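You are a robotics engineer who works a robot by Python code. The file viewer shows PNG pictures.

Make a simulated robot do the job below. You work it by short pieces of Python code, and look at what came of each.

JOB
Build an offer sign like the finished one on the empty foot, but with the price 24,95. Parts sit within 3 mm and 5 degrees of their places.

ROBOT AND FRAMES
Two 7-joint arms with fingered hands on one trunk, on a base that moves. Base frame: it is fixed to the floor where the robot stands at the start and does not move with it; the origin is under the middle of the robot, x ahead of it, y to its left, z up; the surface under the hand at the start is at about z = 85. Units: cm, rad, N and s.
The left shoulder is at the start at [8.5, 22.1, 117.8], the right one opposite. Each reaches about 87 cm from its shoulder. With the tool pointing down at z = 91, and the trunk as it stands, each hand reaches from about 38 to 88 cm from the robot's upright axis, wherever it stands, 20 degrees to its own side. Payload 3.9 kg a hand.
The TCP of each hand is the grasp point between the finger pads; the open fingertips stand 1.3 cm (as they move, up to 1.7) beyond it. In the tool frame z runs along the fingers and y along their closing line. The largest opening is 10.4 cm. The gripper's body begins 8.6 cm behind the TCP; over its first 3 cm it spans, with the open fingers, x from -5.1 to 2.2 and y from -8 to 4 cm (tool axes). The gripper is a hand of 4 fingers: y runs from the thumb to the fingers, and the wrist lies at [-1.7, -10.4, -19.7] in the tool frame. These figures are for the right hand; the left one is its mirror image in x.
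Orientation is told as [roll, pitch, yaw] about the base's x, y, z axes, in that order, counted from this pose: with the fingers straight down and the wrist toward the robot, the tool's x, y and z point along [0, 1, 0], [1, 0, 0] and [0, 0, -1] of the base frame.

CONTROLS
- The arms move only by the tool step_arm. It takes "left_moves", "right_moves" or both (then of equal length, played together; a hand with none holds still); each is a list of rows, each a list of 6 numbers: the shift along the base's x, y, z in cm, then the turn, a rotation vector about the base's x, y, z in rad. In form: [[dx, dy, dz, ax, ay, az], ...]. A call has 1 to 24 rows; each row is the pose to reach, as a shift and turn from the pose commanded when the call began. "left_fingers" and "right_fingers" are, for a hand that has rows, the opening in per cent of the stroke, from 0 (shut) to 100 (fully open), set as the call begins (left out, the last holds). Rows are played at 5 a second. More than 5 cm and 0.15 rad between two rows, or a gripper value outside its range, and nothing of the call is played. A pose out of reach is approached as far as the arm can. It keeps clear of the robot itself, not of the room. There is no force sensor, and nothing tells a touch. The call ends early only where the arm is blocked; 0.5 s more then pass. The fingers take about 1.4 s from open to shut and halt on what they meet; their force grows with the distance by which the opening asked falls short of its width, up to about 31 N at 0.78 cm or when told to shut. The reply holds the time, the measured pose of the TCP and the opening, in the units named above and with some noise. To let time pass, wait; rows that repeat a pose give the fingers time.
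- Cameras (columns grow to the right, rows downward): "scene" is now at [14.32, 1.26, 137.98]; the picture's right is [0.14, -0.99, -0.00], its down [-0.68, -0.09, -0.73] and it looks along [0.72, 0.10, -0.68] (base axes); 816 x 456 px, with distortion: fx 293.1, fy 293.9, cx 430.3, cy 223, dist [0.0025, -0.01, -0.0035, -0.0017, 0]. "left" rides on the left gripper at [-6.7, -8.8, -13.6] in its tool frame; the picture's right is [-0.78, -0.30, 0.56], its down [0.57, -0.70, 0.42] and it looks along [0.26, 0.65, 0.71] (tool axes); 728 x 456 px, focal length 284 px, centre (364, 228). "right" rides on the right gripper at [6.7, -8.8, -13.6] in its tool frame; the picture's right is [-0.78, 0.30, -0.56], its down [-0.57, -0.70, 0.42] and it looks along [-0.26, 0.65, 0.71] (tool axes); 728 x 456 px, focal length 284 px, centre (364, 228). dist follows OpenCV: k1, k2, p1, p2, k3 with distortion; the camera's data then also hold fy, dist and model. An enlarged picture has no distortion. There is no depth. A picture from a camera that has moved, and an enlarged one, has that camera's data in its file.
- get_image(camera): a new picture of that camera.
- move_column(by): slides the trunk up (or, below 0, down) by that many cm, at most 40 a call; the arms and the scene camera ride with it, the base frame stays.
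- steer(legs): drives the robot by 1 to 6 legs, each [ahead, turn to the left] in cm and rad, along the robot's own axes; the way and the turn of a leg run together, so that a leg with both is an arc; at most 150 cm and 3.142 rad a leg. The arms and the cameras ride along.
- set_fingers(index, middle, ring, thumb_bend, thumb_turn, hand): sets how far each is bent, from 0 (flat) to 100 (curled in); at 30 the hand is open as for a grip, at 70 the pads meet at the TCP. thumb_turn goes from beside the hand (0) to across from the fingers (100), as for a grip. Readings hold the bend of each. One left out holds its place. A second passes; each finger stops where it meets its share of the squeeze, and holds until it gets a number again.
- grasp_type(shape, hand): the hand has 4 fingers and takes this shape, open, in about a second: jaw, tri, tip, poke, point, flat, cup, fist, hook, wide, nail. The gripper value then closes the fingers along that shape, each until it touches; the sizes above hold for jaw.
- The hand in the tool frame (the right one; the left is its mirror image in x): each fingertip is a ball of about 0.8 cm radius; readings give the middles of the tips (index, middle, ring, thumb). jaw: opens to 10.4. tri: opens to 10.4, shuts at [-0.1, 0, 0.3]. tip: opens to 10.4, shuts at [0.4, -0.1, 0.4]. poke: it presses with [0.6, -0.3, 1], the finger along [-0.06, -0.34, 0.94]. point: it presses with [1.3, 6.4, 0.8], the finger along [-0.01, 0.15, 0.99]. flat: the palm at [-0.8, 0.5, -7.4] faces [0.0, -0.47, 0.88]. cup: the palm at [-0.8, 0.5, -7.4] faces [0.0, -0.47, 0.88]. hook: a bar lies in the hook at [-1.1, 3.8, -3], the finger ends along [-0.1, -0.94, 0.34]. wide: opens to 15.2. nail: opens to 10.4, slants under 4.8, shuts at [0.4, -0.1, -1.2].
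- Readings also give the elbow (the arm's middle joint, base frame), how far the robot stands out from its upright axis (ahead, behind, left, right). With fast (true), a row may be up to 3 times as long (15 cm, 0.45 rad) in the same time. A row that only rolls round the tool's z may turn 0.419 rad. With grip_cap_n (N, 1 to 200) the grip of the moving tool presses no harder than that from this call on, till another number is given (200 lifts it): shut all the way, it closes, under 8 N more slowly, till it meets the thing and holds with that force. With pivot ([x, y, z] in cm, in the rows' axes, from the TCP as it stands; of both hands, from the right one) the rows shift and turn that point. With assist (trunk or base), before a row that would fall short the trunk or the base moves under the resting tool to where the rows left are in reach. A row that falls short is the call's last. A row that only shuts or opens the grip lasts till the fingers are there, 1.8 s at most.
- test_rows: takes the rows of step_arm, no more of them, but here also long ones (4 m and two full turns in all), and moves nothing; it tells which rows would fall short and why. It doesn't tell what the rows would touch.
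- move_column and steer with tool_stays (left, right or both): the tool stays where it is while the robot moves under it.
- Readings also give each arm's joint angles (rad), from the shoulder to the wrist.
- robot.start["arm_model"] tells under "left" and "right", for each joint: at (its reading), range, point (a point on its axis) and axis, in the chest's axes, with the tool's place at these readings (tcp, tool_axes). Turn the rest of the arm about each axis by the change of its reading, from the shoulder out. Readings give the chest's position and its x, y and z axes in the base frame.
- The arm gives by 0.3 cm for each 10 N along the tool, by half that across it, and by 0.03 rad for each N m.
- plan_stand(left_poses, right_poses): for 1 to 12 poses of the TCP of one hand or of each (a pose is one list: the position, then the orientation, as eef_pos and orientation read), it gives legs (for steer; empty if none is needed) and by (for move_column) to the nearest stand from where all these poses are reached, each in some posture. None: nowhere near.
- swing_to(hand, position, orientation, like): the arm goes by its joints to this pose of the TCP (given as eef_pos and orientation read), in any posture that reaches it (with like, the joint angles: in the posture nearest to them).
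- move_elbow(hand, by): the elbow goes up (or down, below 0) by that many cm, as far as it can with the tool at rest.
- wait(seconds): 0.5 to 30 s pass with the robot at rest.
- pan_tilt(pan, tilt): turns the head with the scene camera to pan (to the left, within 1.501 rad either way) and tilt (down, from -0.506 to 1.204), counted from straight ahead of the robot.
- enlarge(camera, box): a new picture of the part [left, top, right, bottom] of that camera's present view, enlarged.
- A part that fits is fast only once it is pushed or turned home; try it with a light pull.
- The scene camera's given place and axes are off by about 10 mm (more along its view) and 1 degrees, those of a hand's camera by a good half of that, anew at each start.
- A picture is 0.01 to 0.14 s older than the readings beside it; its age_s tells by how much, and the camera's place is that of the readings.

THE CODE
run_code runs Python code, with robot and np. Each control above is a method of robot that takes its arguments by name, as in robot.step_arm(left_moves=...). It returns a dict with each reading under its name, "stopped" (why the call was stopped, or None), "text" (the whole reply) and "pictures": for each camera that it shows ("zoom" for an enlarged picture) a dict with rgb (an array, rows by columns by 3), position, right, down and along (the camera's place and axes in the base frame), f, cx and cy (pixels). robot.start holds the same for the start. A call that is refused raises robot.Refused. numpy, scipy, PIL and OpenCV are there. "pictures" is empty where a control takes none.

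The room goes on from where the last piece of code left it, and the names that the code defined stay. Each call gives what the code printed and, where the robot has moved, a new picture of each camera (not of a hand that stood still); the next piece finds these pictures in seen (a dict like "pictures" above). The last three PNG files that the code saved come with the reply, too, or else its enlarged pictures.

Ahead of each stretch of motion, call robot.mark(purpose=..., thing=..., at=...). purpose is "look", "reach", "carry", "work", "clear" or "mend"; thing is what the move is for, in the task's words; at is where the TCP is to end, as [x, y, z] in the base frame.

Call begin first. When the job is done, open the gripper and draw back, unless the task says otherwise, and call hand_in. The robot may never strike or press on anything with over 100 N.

Request:
begin()

```text
The code runs in /workdir/runs/start0.
time_s: 0.0
left_eef_pos: [54.39, 22.58, 114.78]
left_orientation: [0.0, 0.0, 0.001]
left_finger_gap: 10.38
left_shape: jaw
left_bend: [30.0, 30.0, 30.0, 30.0, 98.0]
left_fingertips: [[-1.21, 5.96, 0.33], [1.08, 6.05, 0.42], [3.45, 5.98, 0.05], [0.02, -6.05, -0.02]]
left_joint angles: [0.796, 0.817, -0.143, 2.164, 0.871, -2.009, 0.761]
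left_elbow: [28.66, 40.26, 107.1]
right_eef_pos: [54.8, -26.03, 109.61]
right_orientation: [-0.001, -0.001, 0.0]
right_finger_gap: 10.36
right_shape: jaw
right_bend: [30.0, 30.0, 30.0, 30.0, 98.0]
right_fingertips: [[1.25, 5.92, 0.3], [-1.07, 6.09, 0.36], [-3.53, 5.93, 0.01], [0.04, -6.05, 0.07]]
right_joint angles: [0.956, 1.566, -0.599, 1.885, -1.726, 1.286, -2.527]
right_elbow: [18.43, -49.16, 122.32]
trunk travel left (down, up): [-62.5, 31.5]
robot x, y, heading: [0.31, -0.07, -0.003]
stands out: [62.5, 23.5, 47.8, 55.8]
chest position: [-0.07, -0.04, 117.22]
chest axes: [[1.0, 0.0, -0.0002], [0.0, 1.0, 0.0], [0.0002, 0.0, 1.0]]
head pan, tilt: [0.136, 0.752]
at 0 s; pictures: scene, right, left
```

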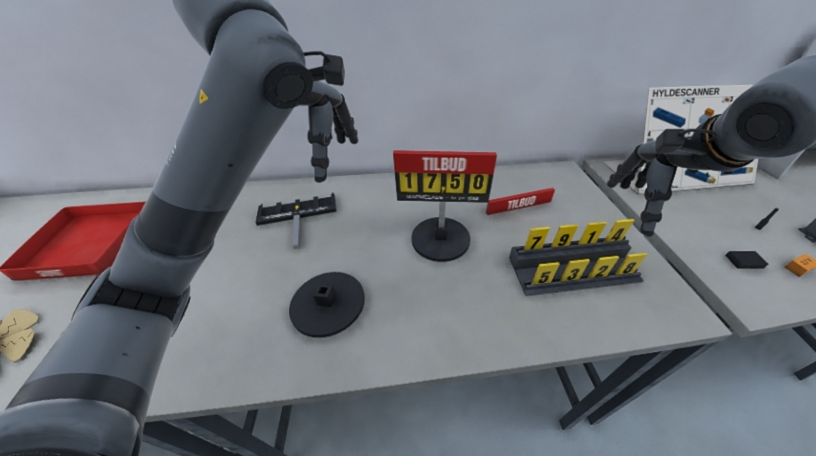

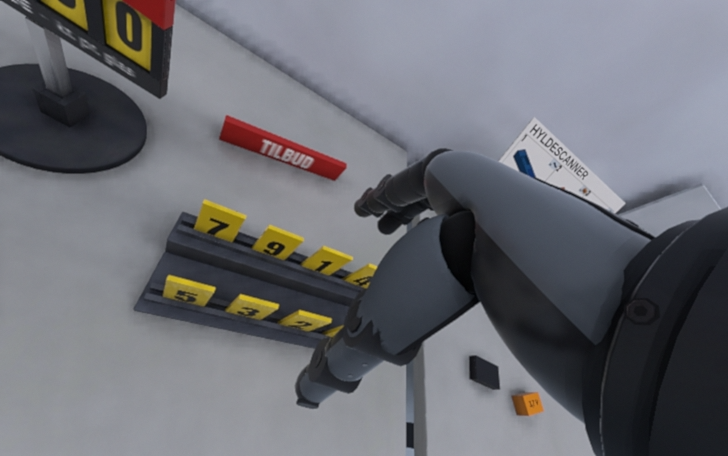

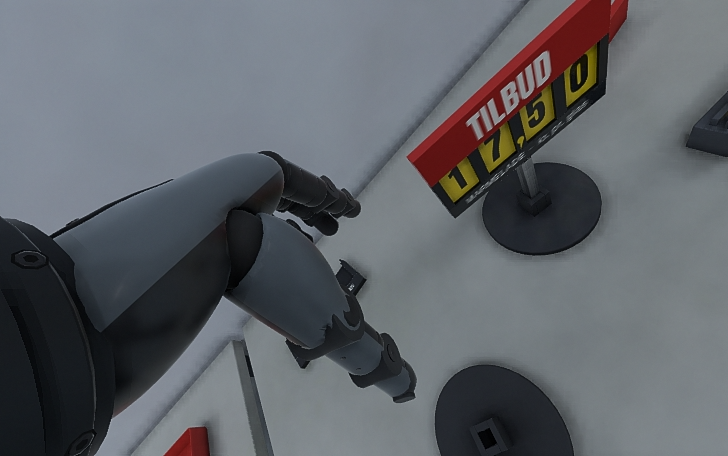

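```python
import numpy as np, cv2
from PIL import Image
print(robot.start.keys())
for k,v in robot.start['pictures'].items():
    print(k,{a:b for a,b in v.items() if a!='rgb'})
print(robot.start['arm_model'])
Z={}
def enl(cam,box,name):
    r=robot.enlarge(camera=cam,box=box)
    p=r['pictures']['zoom']
    Z[name]=p
    Image.fromarray(p['rgb']).save(name+'.png')
    print(name,p['rgb'].shape,{a:b for a,b in p.items() if a!='rgb'})
    return p
enl('scene',[240,175,360,255],'frame')
enl('scene',[375,135,515,270],'sign')
enl('scene',[495,205,665,305],'rack')
```

```text
dict_keys(['stopped', 'text', 'time_s', 'left_eef_pos', 'left_orientation', 'left_finger_gap', 'left_shape', 'left_bend', 'left_fingertips', 'left_joint angles', 'left_elbow', 'right_eef_pos', 'right_orientation', 'right_finger_gap', 'right_shape', 'right_bend', 'right_fingertips', 'right_joint angles', 'right_elbow', 'trunk travel left (down, up)', 'robot x, y, heading', 'stands out', 'chest position', 'chest axes', 'head pan, tilt', 'pictures', 'arm_model'])
scene {'position': array([ 14.32,   1.26, 137.98]), 'right': array([ 1.358e-01, -9.907e-01, -1.000e-04]), 'down': array([-0.6765, -0.0927, -0.7305]), 'along': array([ 0.7238,  0.0993, -0.6829]), 'f': 293.1, 'cx': 430.3, 'cy': 223.0, 'fy': 293.9, 'dist': array([ 0.0025, -0.01  , -0.0035, -0.0017,  0.    ]), 'model': 'radial', 'age_s': 0.044}
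right {'position': array([ 45.92, -19.31, 123.23]), 'right': array([ 0.2971, -0.7756,  0.5569]), 'down': array([-0.7017, -0.573 , -0.4236]), 'along': array([ 0.6476, -0.2649, -0.7145]), 'f': 283.7, 'cx': 364.0, 'cy': 228.0, 'age_s': 0.031}
left {'position': array([ 45.56,  15.92, 128.51]), 'right': array([-0.295 , -0.7764, -0.5569]), 'down': array([-0.7014,  0.5718, -0.4255]), 'along': array([ 0.6488,  0.2651, -0.7133]), 'f': 283.7, 'cx': 364.0, 'cy': 228.0, 'age_s': 0.046}
{'left': {'at': [0.79622, 0.81751, -0.14364, 2.16473, 0.87109, -2.0094, 0.76131], 'range': [[-1.15192, 2.96706], [-0.40143, 2.56563], [-2.56563, 2.56563], [0.03491, 2.51327], [-2.86234, 2.86234], [-2.00713, 2.00713], [-3.00197, 3.00197]], 'point': [[6.98, 15.36, 0.01], [8.45, 22.13, 0.6], [13.84, 27.78, -3.17], [28.62, 40.05, -10.2], [34.32, 34.33, -2.28], [43.91, 24.31, 17.27], [47.22, 24.31, 12.88]], 'axis': [[0.0001, -0.9553, -0.2955], [0.6993, -0.2112, 0.683], [-0.6212, -0.6522, 0.4344], [0.25, -0.6903, -0.6789], [-0.2678, 0.6246, -0.7336], [-0.5509, -0.7239, -0.4152], [-0.6019, 0.0001, 0.7986]], 'slides': [False, False, False, False, False, False, False], 'tcp': [54.36, 22.63, -2.38], 'tool_axes': [[0.0001, 1.0, 0.0], [1.0, -0.0001, 0.0001], [0.0001, 0.0, -1.0]]}, 'right': {'at': [0.95574, 1.56591, -0.59865, 1.88478, -1.72578, 1.28631, -2.52741], 'range': [[-1.15192, 2.96706], [-0.40143, 2.56563], [-2.56563, 2.56563], [0.03491, 2.51327], [-2.86234, 2.86234], [-2.00713, 2.00713], [-3.00197, 3.00197]], 'point': [[6.98, -15.35, 0.01], [8.66, -22.04, 0.84], [10.78, -30.39, 1.85], [18.48, -49.07, 5.1], [28.68, -45.51, 8.4], [44.28, -27.66, 12.01], [47.59, -27.65, 7.62]], 'axis': [[-0.0001, -0.9553, 0.2956], [-0.5768, -0.2414, -0.7804], [0.2452, -0.9624, 0.1165], [-0.3186, 0.0335, 0.9473], [0.7951, 0.5535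, 0.2479], [-0.4607, 0.817, -0.3468], [0.6018, 0.0003, -0.7986]], 'slides': [False, False, False, False, False, False, False], 'tcp': [54.72, -25.97, -7.64], 'tool_axes': [[-0.0005, 1.0, 0.0], [1.0, 0.0005, 0.0], [0.0, 0.0, -1.0]]}}
frame (453, 816, 3) {'position': array([ 14.32,   1.26, 137.98]), 'right': array([ 1.358e-01, -9.907e-01, -1.000e-04]), 'down': array([-0.6765, -0.0927, -0.7305]), 'along': array([ 0.7238,  0.0993, -0.6829]), 'f': 1658.1, 'cx': 1143.6, 'cy': 269.4, 'age_s': 0.044}
sign (453, 816, 3) {'position': array([ 14.32,   1.26, 137.98]), 'right': array([ 1.358e-01, -9.907e-01, -1.000e-04]), 'down': array([-0.6765, -0.0927, -0.7305]), 'along': array([ 0.7238,  0.0993, -0.6829]), 'f': 986.2, 'cx': 358.1, 'cy': 294.2, 'age_s': 0.044}
rack (453, 816, 3) {'position': array([ 14.32,   1.26, 137.98]), 'right': array([ 1.358e-01, -9.907e-01, -1.000e-04]), 'down': array([-0.6765, -0.0927, -0.7305]), 'along': array([ 0.7238,  0.0993, -0.6829]), 'f': 1310.9, 'cx': -267.0, 'cy': 80.1, 'age_s': 0.044}
at 0 s; pictures: frame.png, sign.png, rack.png
```

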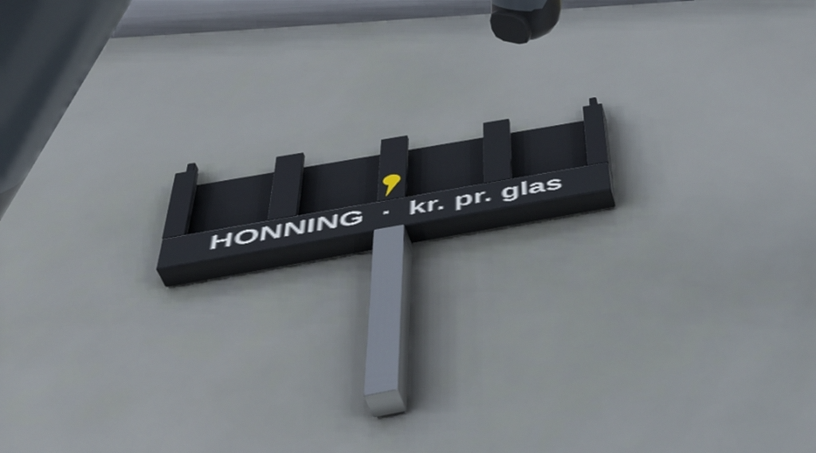

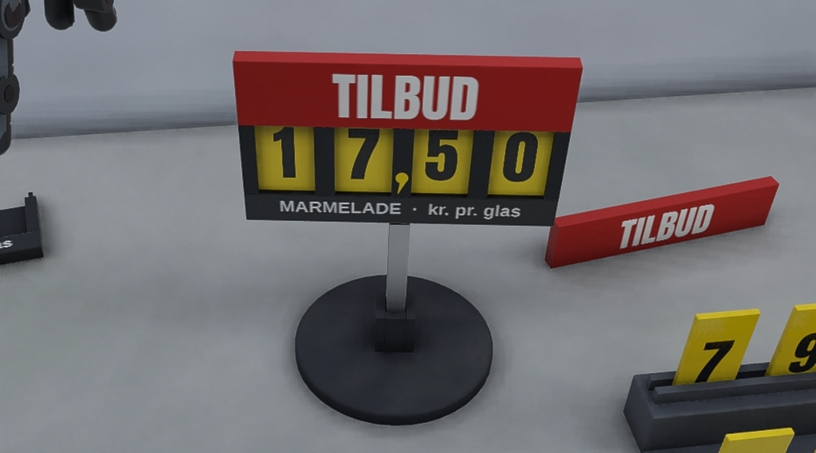

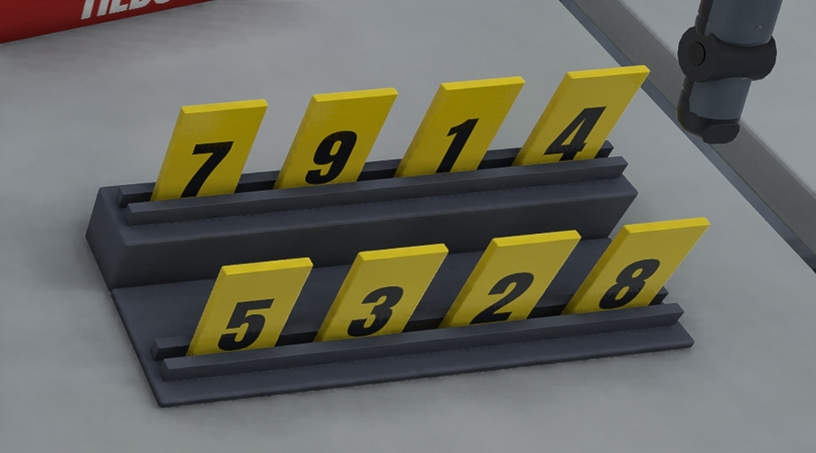

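```python
enl('scene',[280,262,375,342],'foot')
enl('scene',[478,178,566,222],'header')
enl('left',[420,350,590,456],'footL')
```

```text
foot (453, 816, 3) {'position': array([ 14.32,   1.26, 137.98]), 'right': array([ 1.358e-01, -9.907e-01, -1.000e-04]), 'down': array([-0.6765, -0.0927, -0.7305]), 'along': array([ 0.7238,  0.0993, -0.6829]), 'f': 1650.2, 'cx': 986.8, 'cy': -219.4, 'age_s': 0.044}
header (453, 816, 3) {'position': array([ 14.32,   1.26, 137.98]), 'right': array([ 1.358e-01, -9.907e-01, -1.000e-04]), 'down': array([-0.6765, -0.0927, -0.7305]), 'along': array([ 0.7238,  0.0993, -0.6829]), 'f': 2708.2, 'cx': -441.2, 'cy': 436.6, 'age_s': 0.044}
footL (456, 728, 3) {'position': array([ 45.56,  15.92, 128.51]), 'right': array([-0.295 , -0.7764, -0.5569]), 'down': array([-0.7014,  0.5718, -0.4255]), 'along': array([ 0.6488,  0.2651, -0.7133]), 'f': 1214.9, 'cx': -239.8, 'cy': -520.4, 'age_s': 0.046}
at 0 s; pictures: foot.png, header.png, footL.png
```

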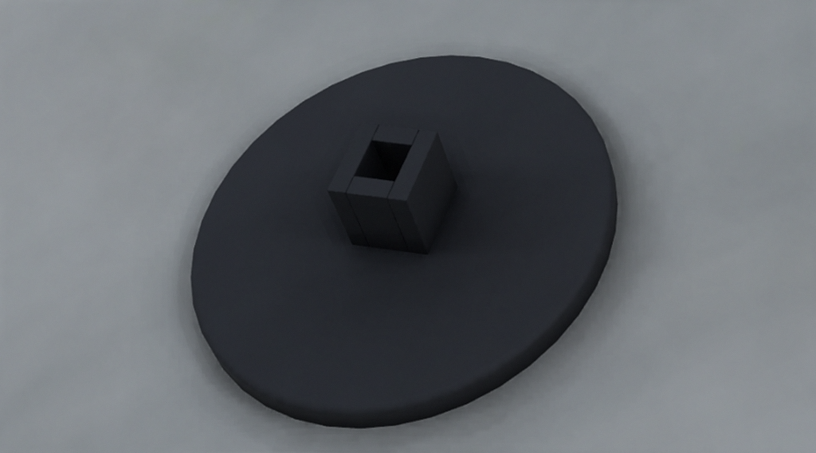

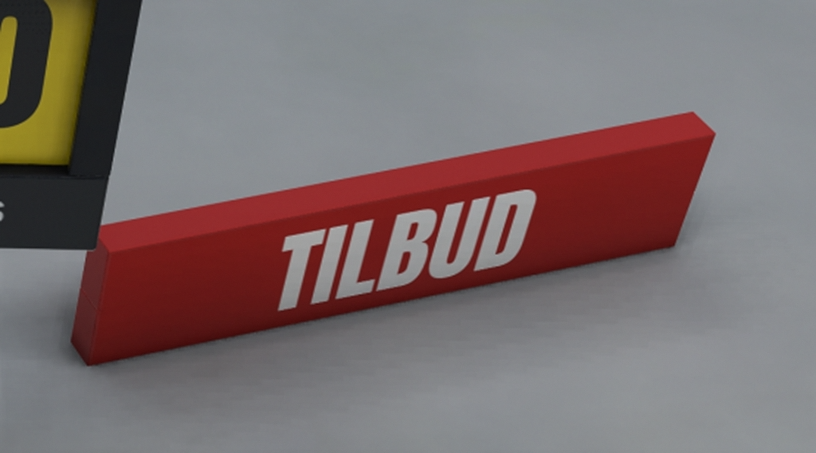

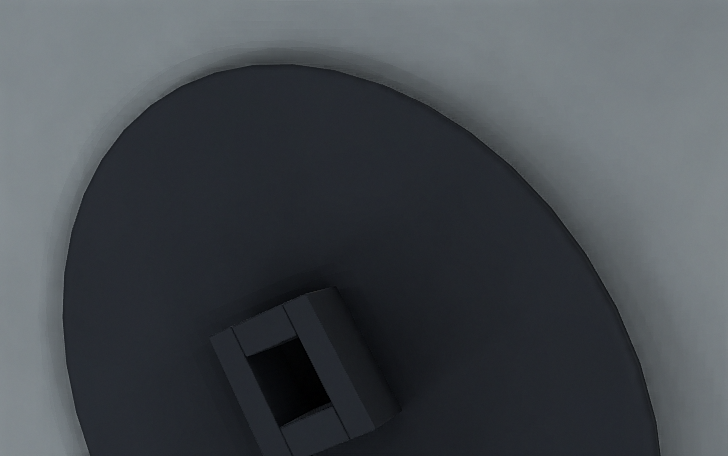

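```python
enl('left',[390,0,660,260],'signL')
enl('right',[200,100,370,195],'headerR')
enl('right',[125,185,385,350],'rackR')
```

```text
signL (456, 728, 3) {'position': array([ 45.56,  15.92, 128.51]), 'right': array([-0.295 , -0.7764, -0.5569]), 'down': array([-0.7014,  0.5718, -0.4255]), 'along': array([ 0.6488,  0.2651, -0.7133]), 'f': 497.6, 'cx': 89.6, 'cy': 399.9, 'age_s': 0.046}
headerR (456, 728, 3) {'position': array([ 45.92, -19.31, 123.23]), 'right': array([ 0.2971, -0.7756,  0.5569]), 'down': array([-0.7017, -0.573 , -0.4236]), 'along': array([ 0.6476, -0.2649, -0.7145]), 'f': 1214.9, 'cx': 702.3, 'cy': 572.7, 'age_s': 0.031}
rackR (456, 728, 3) {'position': array([ 45.92, -19.31, 123.23]), 'right': array([ 0.2971, -0.7756,  0.5569]), 'down': array([-0.7017, -0.573 , -0.4236]), 'along': array([ 0.6476, -0.2649, -0.7145]), 'f': 784.1, 'cx': 665.2, 'cy': 118.8, 'age_s': 0.031}
at 0 s; pictures: signL.png, headerR.png, rackR.png
```

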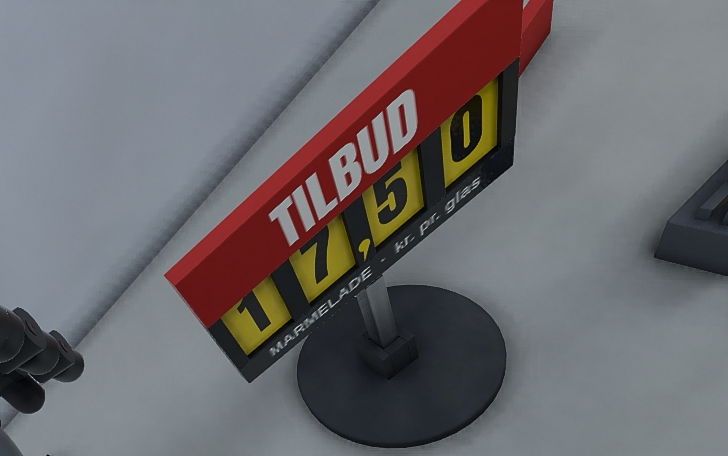

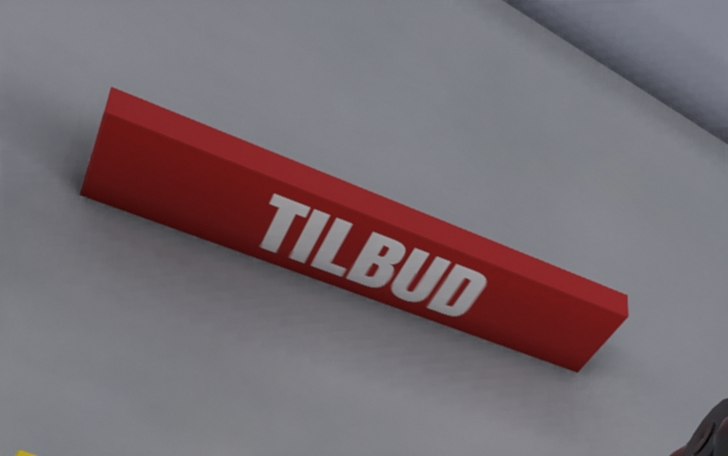

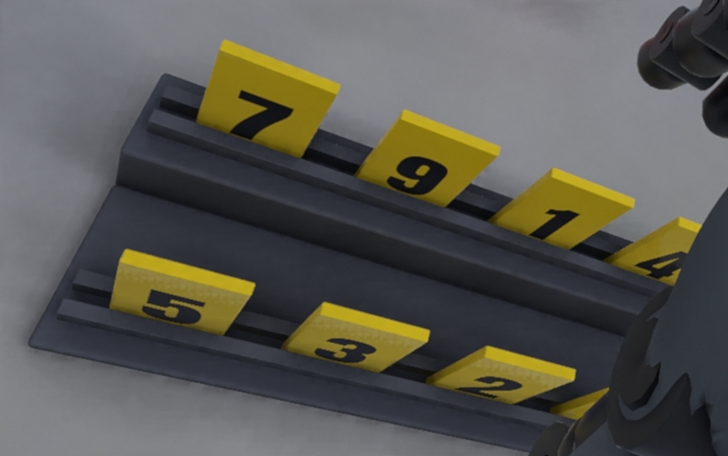

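```python
np.set_printoptions(precision=2,suppress=True,linewidth=150)
def ray(p,u,v):
    if 'dist' in p and p.get('dist') is not None:
        K=np.array([[p['f'],0,p['cx']],[0,p['fy'],p['cy']],[0,0,1]])
        x,y=cv2.undistortPoints(np.array([[[u,v]]],float),K,np.array(p['dist']))[0,0]
    else:
        x=(u-p['cx'])/p['f'];y=(v-p['cy'])/p['f']
    d=np.array(p['along'])+x*np.array(p['right'])+y*np.array(p['down'])
    return np.array(p['position'],float),d/np.linalg.norm(d)
def hit(p,u,v,z):
    o,d=ray(p,u,v);return o+d*(z-o[2])/d[2]
def tri(*obs):
    A=np.zeros((3,3));b=np.zeros(3);R=[]
    for p,u,v in obs:
        o,d=ray(p,u,v);M=np.eye(3)-np.outer(d,d);A+=M;b+=M@o;R.append((o,M))
    X=np.linalg.solve(A,b)
    return X,np.array([np.linalg.norm(M@(X-o)) for o,M in R])
def proj(p,X):
    X=np.atleast_2d(X)-np.array(p['position'])
    x=X@p['right']/(X@p['along']);y=X@p['down']/(X@p['along'])
    if 'dist' in p:
        k1,k2,p1,p2,k3=p['dist'];r2=x*x+y*y;c=1+k1*r2+k2*r2*r2+k3*r2**3
        x,y=x*c+2*p1*x*y+p2*(r2+2*x*x),y*c+p1*(r2+2*y*y)+2*p2*x*y
    return np.stack([p['cx']+p['f']*x,p['cy']+p.get('fy',p['f'])*y],1)
print('header')
for a,b in [((107,240),(107,113)),((715,134),(628,317)),((693,112),(626,295)),((675,246),(578,372)),((90,365),(81,194))]:
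    print(tri((Z['header'],*a),(Z['headerR'],*b)))
print('rack')
for n,a,b in [('7l',(181,105),(224,41)),('7r',(266,99),(340,85)),('9l',(314,94),(405,111)),('9r',(395,88),(500,147)),('1l',(442,83),(554,169)),('1r',(522,77),(634,200)),('4l',(568,71),(681,217)),('5l',(221,266),(125,250)),('5r',(310,257),(254,283)),('3l',(359,252),(325,303)),('3r',(445,243),(430,331)),('2l',(493,238),(488,347)),('2r',(577,230),(575,369)),('corner',(160,406),(29,346))]:
    print(n,tri((Z['rack'],*a),(Z['rackR'],*b)))
print('sign')
for n,a,b in [('tl back',(235,51),(164,274)),('tl',(233,61),(176,286)),('bl',(247,219),(249,383)),('br',(555,225),(513,166)),('hl',(239,125),(207,328)),('hr',(571,132),(520,57))]:
    print(n,tri((Z['sign'],*a),(Z['signL'],*b)))
print('foot')
for n,a,b in [('h fl',(373,141),(247,357)),('h fr',(411,145),(298,336)),('h nr',(394,181),(331,403)),('h nl',(355,176),(280,427)),('o fl',(362,124),(210,338)),('o fr',(437,131),(306,294)),('o nr',(407,200),(374,429))]:
    print(n,tri((Z['foot'],*a),(Z['footL'],*b)))
```

```text
header
(array([76.94, -5.94, 89.21]), array([0.43, 0.43]))
(array([ 86.36, -24.66,  88.16]), array([0.64, 0.64]))
(array([ 87.01, -24.04,  88.48]), array([0.65, 0.65]))
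(array([ 86.65, -24.72,  83.48]), array([0.65, 0.65]))
(array([76.88, -5.96, 84.73]), array([0.65, 0.65]))
rack
7l (array([ 60.94, -13.22,  95.58]), array([0.45, 0.45]))
7r (array([ 62.06, -17.21,  95.46]), array([0.51, 0.51]))
9l (array([ 62.96, -19.66,  95.16]), array([0.44, 0.44]))
9r (array([ 64.3 , -23.72,  94.81]), array([0.47, 0.47]))
1l (array([ 65.28, -26.29,  94.45]), array([0.38, 0.38]))
1r (array([ 66.79, -30.6 ,  93.94]), array([0.38, 0.38]))
4l (array([ 68.01, -33.4 ,  93.47]), array([0.28, 0.28]))
5l (array([ 54.31, -14.99,  92.03]), array([0.41, 0.41]))
5r (array([ 55.47, -19.02,  91.93]), array([0.45, 0.45]))
3l (array([ 56.29, -21.48,  91.59]), array([0.36, 0.36]))
3r (array([ 57.48, -25.57,  91.41]), array([0.35, 0.35]))
2l (array([ 58.32, -28.08,  91.1 ]), array([0.27, 0.27]))
2r (array([ 59.62, -32.29,  90.79]), array([0.28, 0.28]))
corner (array([ 51.75, -13.69,  84.51]), array([0.43, 0.43]))
sign
tl back (array([ 69.83,  16.43, 106.54]), array([0.58, 0.58]))
tl (array([ 68.31,  16.24, 106.62]), array([0.5, 0.5]))
bl (array([67.86, 16.17, 94.15]), array([0.47, 0.47]))
br (array([68.94, -5.39, 95.66]), array([0.81, 0.81]))
hl (array([ 68.37,  16.25, 101.77]), array([0.48, 0.48]))
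hr (array([ 68.73,  -5.28, 103.54]), array([0.89, 0.89]))
foot
h fl (array([46.33, 28.37, 86.71]), array([0.12, 0.12]))
h fr (array([46.29, 26.81, 86.84]), array([0.16, 0.16]))
h nr (array([44.76, 26.84, 86.79]), array([0.17, 0.17]))
h nl (array([44.73, 28.34, 86.84]), array([0.12, 0.12]))
o fl (array([47.03, 29.13, 86.64]), array([0.11, 0.11]))
o fr (array([47.03, 26.1 , 86.8 ]), array([0.18, 0.18]))
o nr (array([44.  , 26.06, 86.9 ]), array([0.12, 0.12]))
at 0 s; pictures: none, as the robot has not moved
```

```python
def gam(rgb,g=0.55):
    return (255*(rgb/255.)**g).astype(np.uint8)
def show(name,box=None,s=2,g=0.6,out=None,grid=0):
    im=Z[name]['rgb']
    if box is None: box=[0,0,im.shape[1],im.shape[0]]
    c=gam(im[box[1]:box[3],box[0]:box[2]],g)
    c=cv2.resize(c,None,fx=s,fy=s,interpolation=cv2.INTER_CUBIC)
    Image.fromarray(c).save((out or name+'_v')+'.png')
def enlq(cam,box,name,n=1):
    ims=[]
    for i in range(n):
        r=robot.enlarge(camera=cam,box=box);p=r['pictures']['zoom'];ims.append(p['rgb'].astype(float))
    p=dict(p);p['rgb']=np.mean(ims,0).round().astype(np.uint8);p['cam']=cam;p['r']={k:v for k,v in r.items() if k not in('pictures',)}
    Z[name]=p
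    return p
p=enlq('scene',[250,188,342,252],'frame2',4)
print(p['r'].keys(), p['f'])
show('frame2',[130,30,450,270],4,0.5,'a')
show('frame2',[400,10,720,250],4,0.5,'b')
for i in range(3):
    r=robot.get_image(camera='left');print({k:v for k,v in r.items() if k in('left_eef_pos','left_orientation','time_s')},r['pictures']['left']['position'],r['pictures']['left']['along'].tolist())
```

```text
dict_keys(['stopped', 'text', '7.07 times; it has an f, cx and cy of its own']) 2070.8
{} [ 45.56  15.92 128.51] [0.6488, 0.2651, -0.7133]
{} [ 45.56  15.92 128.51] [0.6488, 0.2651, -0.7133]
{} [ 45.56  15.92 128.51] [0.6488, 0.2651, -0.7133]
at 0 s; pictures: a.png, b.png
```

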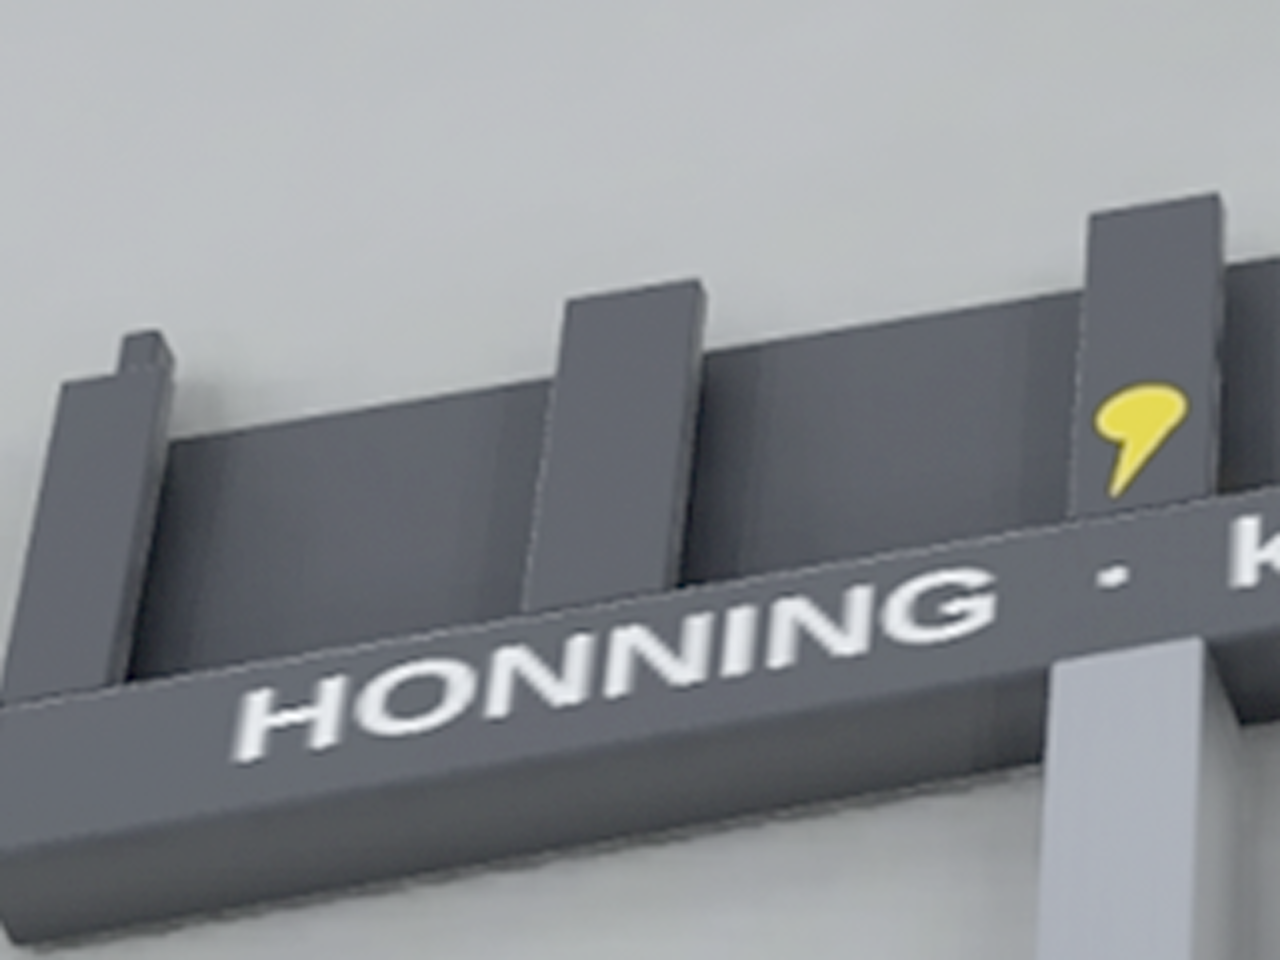

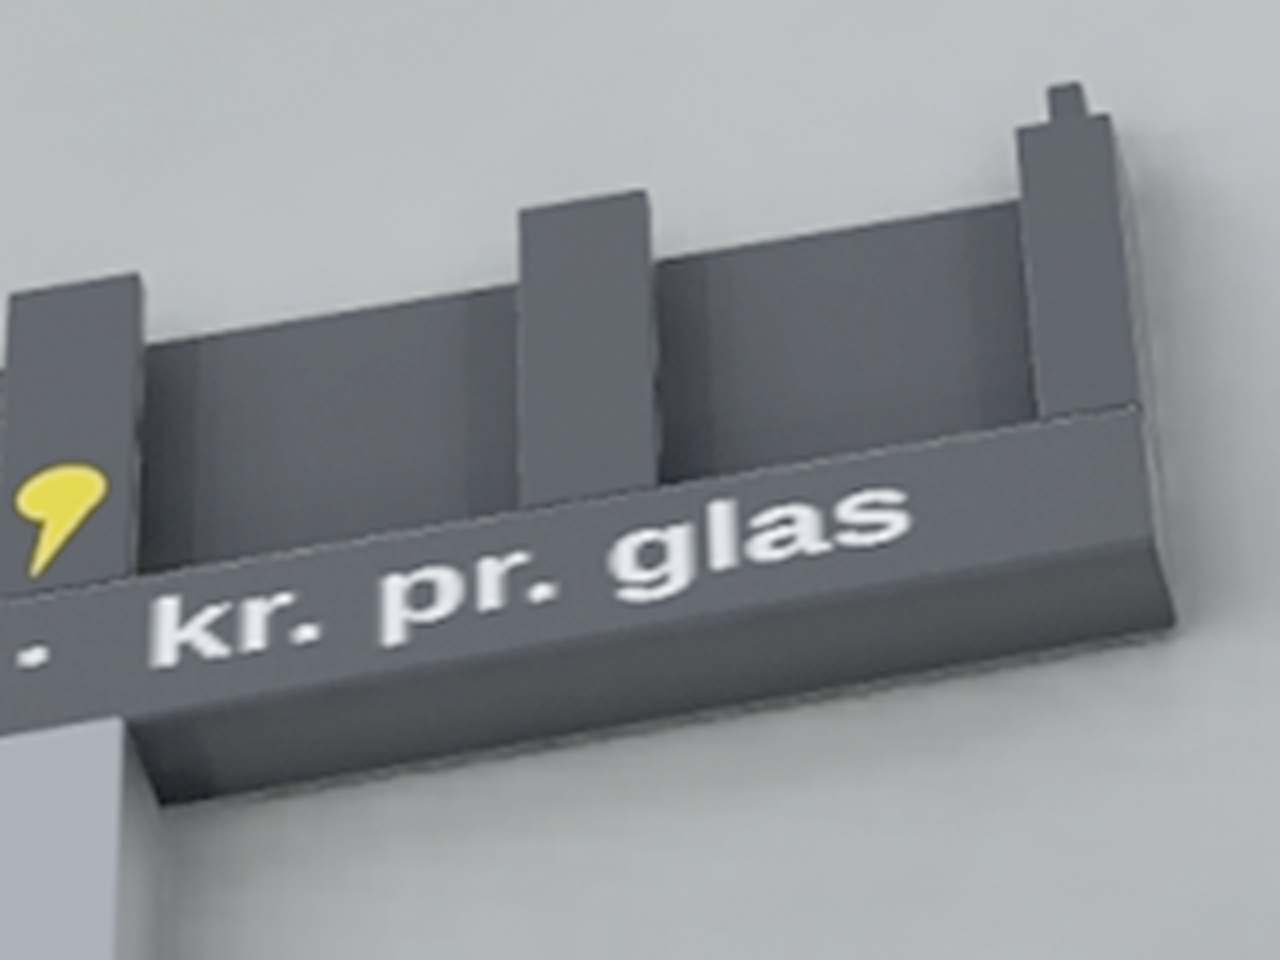

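```python
from scipy.optimize import least_squares
from scipy.spatial.transform import Rotation as Rot
for n in ['frame','sign','rack','foot','header']: Z[n]['cam']='scene'
for n in ['footL','signL']: Z[n]['cam']='left'
for n in ['headerR','rackR']: Z[n]['cam']='right'
def corr(p,c):
    M=np.stack([p['right'],p['down'],p['along']],1).astype(float)
    U,_,Vt=np.linalg.svd(M);M=U@Vt
    q=dict(p);q['position']=np.array(p['position'])+M@c[:3]
    M2=M@Rot.from_rotvec(c[3:6]).as_matrix()
    q['right'],q['down'],q['along']=M2.T
    return q
def Rz(a): return np.array([[np.cos(a),-np.sin(a),0],[np.sin(a),np.cos(a),0],[0,0,1]])
class Fit:
    def __init__(s): s.v={};s.pr={}
    def add(s,n,val,sig=None,mu=None):
        s.v[n]=np.atleast_1d(np.array(val,float))
        if sig is not None: s.pr[n]=(np.atleast_1d(np.array(val if mu is None else mu,float)),np.atleast_1d(np.array(sig,float)))
    def solve(s,fun,loss='soft_l1',verbose=True):
        ks=list(s.v);ix=np.cumsum([0]+[len(s.v[k]) for k in ks])
        def un(x): return {k:(x[ix[i]:ix[i+1]] if ix[i+1]-ix[i]>1 else x[ix[i]]) for i,k in enumerate(ks)}
        def f(x):
            V=un(x);r=[np.ravel(a) for a in fun(V)]
            r+=[np.ravel((V[k]-m)/g) for k,(m,g) in s.pr.items()]
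            return np.concatenate(r)
        x0=np.concatenate([s.v[k] for k in ks])
        o=least_squares(f,x0,loss=loss,f_scale=2.0,x_scale='jac')
        V=un(o.x);C=np.linalg.pinv(o.jac.T@o.jac);S=un(np.sqrt(np.diag(C)))
        for k in ks: s.v[k]=np.atleast_1d(V[k])
        if verbose:
            for k in ks: print(k,np.round(V[k],3).tolist(),'+-',np.round(S[k],3).tolist())
            print('rms',np.sqrt(np.mean(o.fun**2)))
        s.res=o.fun
        return V
F=Fit()
F.add('scene',[0]*6,[.6,.6,1,.012,.012,.012]);F.add('left',[0]*6,[.35,.35,.55,.007,.007,.007]);F.add('right',[0]*6,[.35,.35,.55,.007,.007,.007])
F.add('zt',85,1)
F.add('hd',[82,-15,.46]);F.add('hdim',[21.5,4.7,1.4])
F.add('sg',[68.5,5.5,0]);F.add('sgz',[9.5,17])
F.add('rk',[60,-13,.3]);F.add('rkd',[4.2,6.9,10.5,7,7.0,0.0])
F.add('ft',[45.5,27.6,0]);F.add('ftd',[1.55,3.05,3.0])
def P(pose,z,a,b,c): # a depth(away), b left, c up
    return np.array([pose[0],pose[1],z])+Rz(pose[2])@np.array([a,b,c])
def obs0(V):
    zt=V['zt'];L,H,T=V['hdim'];O=[]
    def two(X,n1,a,n2,b): O.append((X,n1,a));O.append((X,n2,b))
    h=lambda a,b,c:P(V['hd'],zt,a*T/2,b*L/2,c*H)
    O.append((h(-1,1,1),'header',(107,240)));O.append((h(-1,1,1),'headerR',(107,113)))
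    two(h(-1,-1,1),'header',(715,134),'headerR',(628,317));two(h(1,-1,1),'header',(693,112),'headerR',(626,295))
    two(h(-1,-1,0),'header',(675,246),'headerR',(578,372));two(h(-1,1,0),'header',(90,365),'headerR',(81,194))
    O.append((h(1,1,1),'headerR',(112,87)));O.append((h(1,1,0),'header',(71,341)))
    z0,z1=V['sgz'];s=lambda a,b,c:P(V['sg'],zt,a*T/2,b*L/2,c)
    two(s(1,1,z1+H),'sign',(235,51),'signL',(164,274));two(s(-1,1,z1+H),'sign',(233,61),'signL',(176,286))
    two(s(-1,1,z0),'sign',(247,219),'signL',(249,383));two(s(-1,-1,z0),'sign',(555,225),'signL',(513,166))
    two(s(-1,1,z1),'sign',(239,125),'signL',(207,328));two(s(-1,-1,z1),'sign',(571,132),'signL',(520,57))
    O.append((s(1,-1,z1+H),'sign',(581,58)));O.append((s(-1,-1,z1+H),'sign',(582,68)))
    w,pit,hb,hf,da,db=V['rkd']
    for row,i,e,a,b in [(0,0,0,(181,105),(224,41)),(0,0,1,(266,99),(340,85)),(0,1,0,(314,94),(405,111)),(0,1,1,(395,88),(500,147)),(0,2,0,(442,83),(554,169)),(0,2,1,(522,77),(634,200)),(0,3,0,(568,71),(681,217)),(1,0,0,(221,266),(125,250)),(1,0,1,(310,257),(254,283)),(1,1,0,(359,252),(325,303)),(1,1,1,(445,243),(430,331)),(1,2,0,(493,238),(488,347)),(1,2,1,(577,230),(575,369))]:
        two(P(V['rk'],zt,-da*row,db*row-i*pit-e*w,[hb,hf][row]),'rack',a,'rackR',b)
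    hi,ho,hh=V['ftd']
    for d,a,b,u,v in [(hi,1,1,(373,141),(247,357)),(hi,1,-1,(411,145),(298,336)),(hi,-1,-1,(394,181),(331,403)),(hi,-1,1,(355,176),(280,427)),(ho,1,1,(362,124),(210,338)),(ho,1,-1,(437,131),(306,294)),(ho,-1,-1,(407,200),(374,429))]:
        two(P(V['ft'],zt,a*d/2,b*d/2,hh),'foot',u,'footL',v)
    return O
def fun0(V):
    C={n:corr(Z[n],V[Z[n]['cam']]) for n in ['sign','rack','foot','header','footL','signL','headerR','rackR']}
    return [(proj(C[n],X)[0]-uv)/1.2 for X,n,uv in obs0(V)]
V0=F.solve(fun0)
```

```text
scene [-0.581, -0.184, 0.053, 0.018, 0.006, -0.005] +- [0.36, 0.348, 0.494, 0.005, 0.005, 0.004]
left [0.282, 0.339, -0.145, -0.005, 0.0, 0.007] +- [0.334, 0.306, 0.374, 0.006, 0.005, 0.004]
right [0.312, -0.211, 0.321, 0.005, 0.005, 0.0] +- [0.335, 0.285, 0.39, 0.005, 0.005, 0.004]
zt 85.316 +- 0.633
hd [82.769, -14.991, 0.431] +- [0.669, 0.394, 0.006]
hdim [20.412, 4.365, 1.17] +- [0.273, 0.066, 0.038]
sg [66.706, 5.813, 0.109] +- [0.517, 0.306, 0.006]
sgz [12.536, 19.835] +- [0.247, 0.307]
rk [61.692, -13.267, 0.267] +- [0.445, 0.329, 0.005]
rkd [4.085, 6.535, 10.898, 7.498, 6.864, 0.026] +- [0.058, 0.088, 0.241, 0.238, 0.101, 0.034]
ft [44.97, 26.714, 0.0] +- [0.395, 0.456, 0.008]
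ftd [1.438, 2.795, 4.571] +- [0.026, 0.044, 0.371]
rms 0.8859349072501941
at 0 s; pictures: none, as the robot has not moved
```

```python
c=corr(Z['frame'],V0['scene']);zt=V0['zt']
for n,uv,h in [('bl front',(157,268),1.3),('bl back',(166,286),0),('br front',(611,189),1.3),('br back',(615,207),0),('tl',(175,174),1.3),('tr',(603,103),1.3),('stem root l',(373,230),1.3),('stem root r',(403,225),1.3),('tip l',(365,394),1.3),('tip r',(398,390),1.3),('tip bl',(373,417),0),('tip br',(406,412),0),('peg l',(191,163),.9),('peg r',(593,98),.9)]:
    print(n,hit(c,*uv,zt+h))
S=corr(robot.start['pictures']['scene'],V0['scene'])
for uv in [(160,419),(400,385),(730,337),(575,160),(230,183),(5,198),(130,203),(100,275),(3,277)]:
    print(uv,hit(S,*uv,zt))
R0=np.array([[0,1,0],[1,0,0],[0,0,-1.]]).T
def Rof(o): return Rot.from_euler('xyz',o).as_matrix()@R0
def ori(R): return Rot.from_matrix(R@R0.T).as_euler('xyz')
AM=robot.start['arm_model']
def fk(hand,q,full=False):
    m=AM[hand];R=np.eye(3);t=np.zeros(3);pts=[]
    for i in range(7):
        a=np.array(m['axis'][i]);p=np.array(m['point'][i])
        pts.append(R@p+t)
        Ri=Rot.from_rotvec(a/np.linalg.norm(a)*(q[i]-m['at'][i])).as_matrix()
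        t=t+R@(p-Ri@p);R=R@Ri
    out=(R@np.array(m['tcp'])+t,R@np.array(m['tool_axes']).T)
    return out+(np.array(pts),) if full else out
def ik(hand,pos,R,q0,chest=np.array([-0.07,-0.04,117.22]),w=0.02):
    rg=np.array(AM[hand]['range'])
    def f(q):
        p,Rr=fk(hand,q)
        return np.r_[p+chest-pos,30*Rot.from_matrix(Rr@R.T).as_rotvec(),w*(q-q0)]
    o=least_squares(f,np.clip(q0,rg[:,0]+.021,rg[:,1]-.021),bounds=(rg[:,0]+.02,rg[:,1]-.02))
    return o.x,np.linalg.norm(o.fun[:6])
```

```text
bl front [64.62 54.16 86.62]
bl back [64.78 54.35 85.32]
br front [73.12 35.66 86.62]
br back [73.29 35.8  85.32]
tl [71.16 57.22 86.62]
tr [79.81 38.68 86.62]
stem root l [68.57 45.64 86.62]
stem root r [69.12 44.41 86.62]
tip l [58.44 40.89 86.62]
tip r [58.86 39.62 86.62]
tip bl [58.31 40.89 85.32]
tip br [58.79 39.62 85.32]
peg l [72.53 57.36 86.22]
peg r [80.66 39.65 86.22]
(160, 419) [21.47 44.46 85.32]
(400, 385) [31.74  8.88 85.32]
(730, 337) [ 48.13 -52.01  85.32]
(575, 160) [112.71 -37.11  85.32]
(230, 183) [81.73 73.65 85.32]
(5, 198) [ 64.21 137.44  85.32]
(130, 203) [68.15 95.66 85.32]
(100, 275) [44.3  79.87 85.32]
(3, 277) [ 39.68 102.56  85.32]
at 0 s; pictures: none, as the robot has not moved
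```

```python
rng=np.random.default_rng(0)
def sols(hand,pos,R,n=40,chest=np.array([-0.07,-0.04,117.22])):
    rg=np.array(AM[hand]['range']);out=[]
    for i in range(n):
        q0=rng.uniform(rg[:,0],rg[:,1]);q,e=ik(hand,pos,R,q0,chest,0.002)
        if e<0.1:
            el=fk(hand,q,True)[2][3]+chest
            out.append((q,el,np.min(np.minimum(q-rg[:,0],rg[:,1]-q))))
    out.sort(key=lambda a:-a[2]);return out
ya=np.radians(24.7);u=np.array([np.cos(ya),np.sin(ya),0])
root=np.array([68.85,45.0,86.5])
Rfl=Rz(ya)@Rot.from_rotvec([0,np.pi/2,0]).as_matrix()  # frame axes (a depth,b left,c up) when lying
for nm,yw,d in [('A',ya+np.pi/2,2.8),('B',ya-np.pi/2,5.2)]:
    Rg=Rof([0,0,yw]);pg=root-d*u
    Rf=Rfl.T@Rg;pf=np.array([45,26.7,97.8-d])
    print(nm,'grasp',pg,ori(Rg))
    for s in sols('left',pg,Rg)[:5]:print('  ',s)
    print(nm,'final',pf,ori(Rf))
    for s in sols('left',pf,Rf)[:5]:print('  ',s)
```

```text
A grasp [66.31 43.83 86.5 ] [0. 0. 2.]
   (array([ 1.46,  0.11,  1.85,  0.78,  1.03,  1.35, -1.66]), array([ 37.59,  20.28, 114.25]), np.float64(0.5073400796887466))
   (array([ 1.41,  0.76, -1.86,  0.82,  1.53, -1.56,  2.35]), array([ 35.6 ,  33.18, 117.09]), np.float64(0.44933657430127316))
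   (array([ 1.12,  0.14,  1.01,  0.81,  1.83,  1.65, -1.71]), array([ 35.48,  23.18, 106.98]), np.float64(0.35222061344092714))
   (array([ 1.1 ,  0.28,  0.25,  0.38, -0.55, -1.71,  1.89]), array([ 35.79,  25.12, 108.17]), np.float64(0.29951462710424437))
   (array([ 1.06,  0.21,  0.81,  0.78,  2.04,  1.72, -1.68]), array([ 34.98,  25.04, 106.22]), np.float64(0.28422519545209535))
A final [45.  26.7 95. ] [-1.57 -0.    1.57]
   (array([-0.15,  0.89, -0.85,  2.16, -1.14, -1.61, -2.92]), array([ 4.81, 43.39, 97.37]), np.float64(0.07945261585551444))
   (array([-0.81, -0.29, -0.33,  2.48,  1.62,  0.44, -0.44]), array([-9.52, 11.27, 95.38]), np.float64(0.03631912387887137))
   (array([-0.69,  0.  , -0.33,  2.48,  1.73,  0.72, -0.4 ]), array([-9.74, 19.85, 93.1 ]), np.float64(0.030580178283392545))
   (array([-0.57,  0.31, -0.38,  2.49,  1.84,  1.02, -0.33]), array([-7.49, 29.08, 92.63]), np.float64(0.026103032813720173))
   (array([-0.41,  0.63, -0.47,  2.49,  1.97,  1.33, -0.23]), array([-2.49, 37.83, 94.43]), np.float64(0.02263714774941139))
B grasp [64.13 42.83 86.5 ] [ 0.    0.   -1.14]
   (array([ 1.02,  1.08, -1.  ,  0.84,  2.11, -1.26, -1.35]), array([ 28.52,  42.78, 113.97]), np.float64(0.7451442446231604))
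   (array([ 0.88,  1.  , -0.63,  0.86,  1.82, -1.37, -1.29]), array([ 27.98,  42.38, 110.74]), np.float64(0.6413884512804655))
   (array([ 0.85,  0.96, -0.51,  0.86,  1.71, -1.41, -1.28]), array([ 27.97,  41.96, 109.65]), np.float64(0.5998791185032084))
   (array([ 1.2 ,  1.07, -1.91,  0.56, -0.17,  1.22,  1.31]), array([ 29.74,  41.78, 115.13]), np.float64(0.5260194159220298))
   (array([ 0.8 ,  0.85, -0.25,  0.86,  1.48, -1.51, -1.28]), array([ 28.33,  40.5 , 107.44]), np.float64(0.500621844277529))
B final [45.  26.7 92.6] [ 1.57  0.   -1.57]
   (array([-0.62,  0.37,  0.11,  2.06, -1.04,  0.75, -0.14]), array([-8.54, 31.84, 94.19]), np.float64(0.45592862183418736))
   (array([-0.62,  0.39,  0.1 ,  2.06, -1.02,  0.73, -0.16]), array([-8.63, 32.41, 94.49]), np.float64(0.4534141923283084))
   (array([ 1.08,  1.78, -2.05,  2.08, -1.92, -0.98,  1.59]), array([ 12.61,  50.32, 123.22]), np.float64(0.431523691085836))
   (array([ 0.14,  1.79, -1.02,  2.09, -1.97, -0.87,  1.64]), array([  9.43,  50.96, 121.3 ]), np.float64(0.42492082209918003))
   (array([ 0.29,  1.8 , -1.19,  2.09, -1.96, -0.89,  1.63]), array([  9.97,  50.88, 121.65]), np.float64(0.42164346915719264))
at 0 s; pictures: none, as the robot has not moved
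```

```python
Rg=Rof([0,0,ya+np.pi/2]);pg=root-2.8*u
Rf=Rfl.T@Rg;pf=np.array([45,26.7,95.0])
for dz in [8,16,24]:
    ch=np.array([-0.07,-0.04,117.22+dz])
    print('dz',dz)
    for zz in [0,4.5]:
        ss=sols('left',pf+[0,0,zz],Rf,40,ch)
        for br in (1,-1):
            for s in [s for s in ss if s[0][5]*br>0][:2]:print('  ',zz,s)
st=dict(robot.start)
def cur(hand): return np.array(st[hand+'_eef_pos']),Rof(st[hand+'_orientation'])
def row(p0,Ra,p,R): return list(map(float,np.r_[p-p0,Rot.from_matrix(R@Ra.T).as_rotvec()]))
p0,Ra=cur('left')
r=robot.test_rows(left_moves=[row(p0,Ra,pg+[0,0,10],Rg),row(p0,Ra,pg,Rg)]);print(r['text'])
```

```text
dz 8
   0 (array([-0.56,  0.26, -0.41,  2.25,  1.65,  0.98, -0.08]), array([ -7.33,  27.64, 100.19]), np.float64(0.26379662552412464))
   0 (array([-0.53,  0.33, -0.44,  2.25,  1.69,  1.04, -0.07]), array([ -6.56,  29.57, 100.29]), np.float64(0.2624403587457169))
   0 (array([-0.65, -0.07, -0.21,  1.89, -2.07, -0.68, -2.67]), array([ -8.15,  18.3 , 100.35]), np.float64(0.3269362349021437))
   0 (array([-0.1 ,  0.84, -0.97,  1.91, -1.17, -1.61, -2.72]), array([  5.82,  42.25, 104.15]), np.float64(0.2813744921118264))
   4.5 (array([-0.77, -0.22, -0.32,  2.38,  1.49,  0.51, -0.25]), array([ -9.5 ,  13.34, 102.47]), np.float64(0.13546624371870442))
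   4.5 (array([-0.7 , -0.04, -0.33,  2.38,  1.6 ,  0.68, -0.26]), array([ -9.69,  18.54, 101.23]), np.float64(0.1307612752151388))
   4.5 (array([-0.04,  0.95, -1.01,  2.07, -1.08, -1.69, -2.79]), array([  7.53,  44.3 , 106.28]), np.float64(0.21335504420098594))
   4.5 (array([-0.76, -0.33, -0.14,  2.05, -2.33, -0.44, -2.61]), array([ -8.28,  11.05, 102.68]), np.float64(0.07075170894980054))
dz 16
   0 (array([-0.59, -0.04, -0.32,  1.95,  1.26,  0.77,  0.22]), array([ -6.78,  19.29, 107.51]), np.float64(0.36421193715300004))
   0 (array([-0.62, -0.22, -0.25,  1.93,  1.04,  0.64,  0.32]), array([ -6.42,  14.33, 108.38]), np.float64(0.18430188031638584))
   0 (array([-0.12,  0.69, -0.95,  1.61, -1.27, -1.52, -2.56]), array([  5.05,  38.71, 109.33]), np.float64(0.44527498436571555))
   0 (array([-0.45,  0.24, -0.41,  1.59, -1.82, -1.04, -2.57]), array([ -4.09,  27.52, 106.7 ]), np.float64(0.4337770876007183))
   4.5 (array([ 0.  ,  0.89, -0.96,  2.14,  2.07,  1.7 ,  0.2 ]), array([  8.64,  43.2 , 113.14]), np.float64(0.3098870862410925))
   4.5 (array([-0.66, -0.11, -0.31,  2.12,  1.3 ,  0.66,  0.08]), array([ -8.21,  17.01, 108.62]), np.float64(0.29369381049555066))
   4.5 (array([-0.58,  0.05, -0.26,  1.76, -2.  , -0.81, -2.63]), array([ -7.05,  21.85, 107.48]), np.float64(0.3765350024444136))
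   4.5 (array([ 0.04,  0.87, -1.16,  1.8 , -1.07, -1.7 , -2.59]), array([  9.3 ,  42.67, 112.66]), np.float64(0.3038680067513362))
dz 24
   0 (array([-0.23,  0.42, -0.7 ,  1.64,  1.65,  1.31,  0.39]), array([  2.  ,  32.27, 114.36]), np.float64(0.6969683952645889))
   0 (array([-0.19,  0.47, -0.76,  1.64,  1.71,  1.37,  0.4 ]), array([  3.29,  33.59, 114.7 ]), np.float64(0.6362791067617628))
   0 (array([-0.2 ,  0.4 , -0.72,  1.24, -1.58, -1.32, -2.37]), array([  2.96,  31.77, 114.04]), np.float64(0.6311861713599431))
   0 (array([-0.35,  0.16, -0.35,  1.24, -1.99, -1.07, -2.32]), array([ -0.84,  25.59, 113.35]), np.float64(0.5610712887430527))
   4.5 (array([-0.29,  0.49, -0.67,  1.84,  1.7 ,  1.31,  0.27]), array([  0.47,  34.05, 115.4 ]), np.float64(0.6769543387571086))
   4.5 (array([-0.47,  0.16, -0.42,  1.82,  1.39,  0.98,  0.28]), array([ -4.5 ,  24.97, 114.47]), np.float64(0.5584678884358443))
   4.5 (array([-0.44,  0.15, -0.33,  1.45, -1.97, -0.99, -2.44]), array([ -3.44,  25.22, 114.1 ]), np.float64(0.554027577814443))
   4.5 (array([-0.42,  0.2 , -0.38,  1.45, -1.9 , -1.04, -2.46]), array([ -2.98,  26.52, 114.12]), np.float64(0.5445506772984641))
every row is in reach
left fingertips at the last pose, as now bent (base frame): [[64.9, 49.7, 86.2], [62.8, 48.9, 86.1], [60.6, 47.9, 86.6], [68.8, 38.4, 86.5]]
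at 0 s; pictures: scene
```

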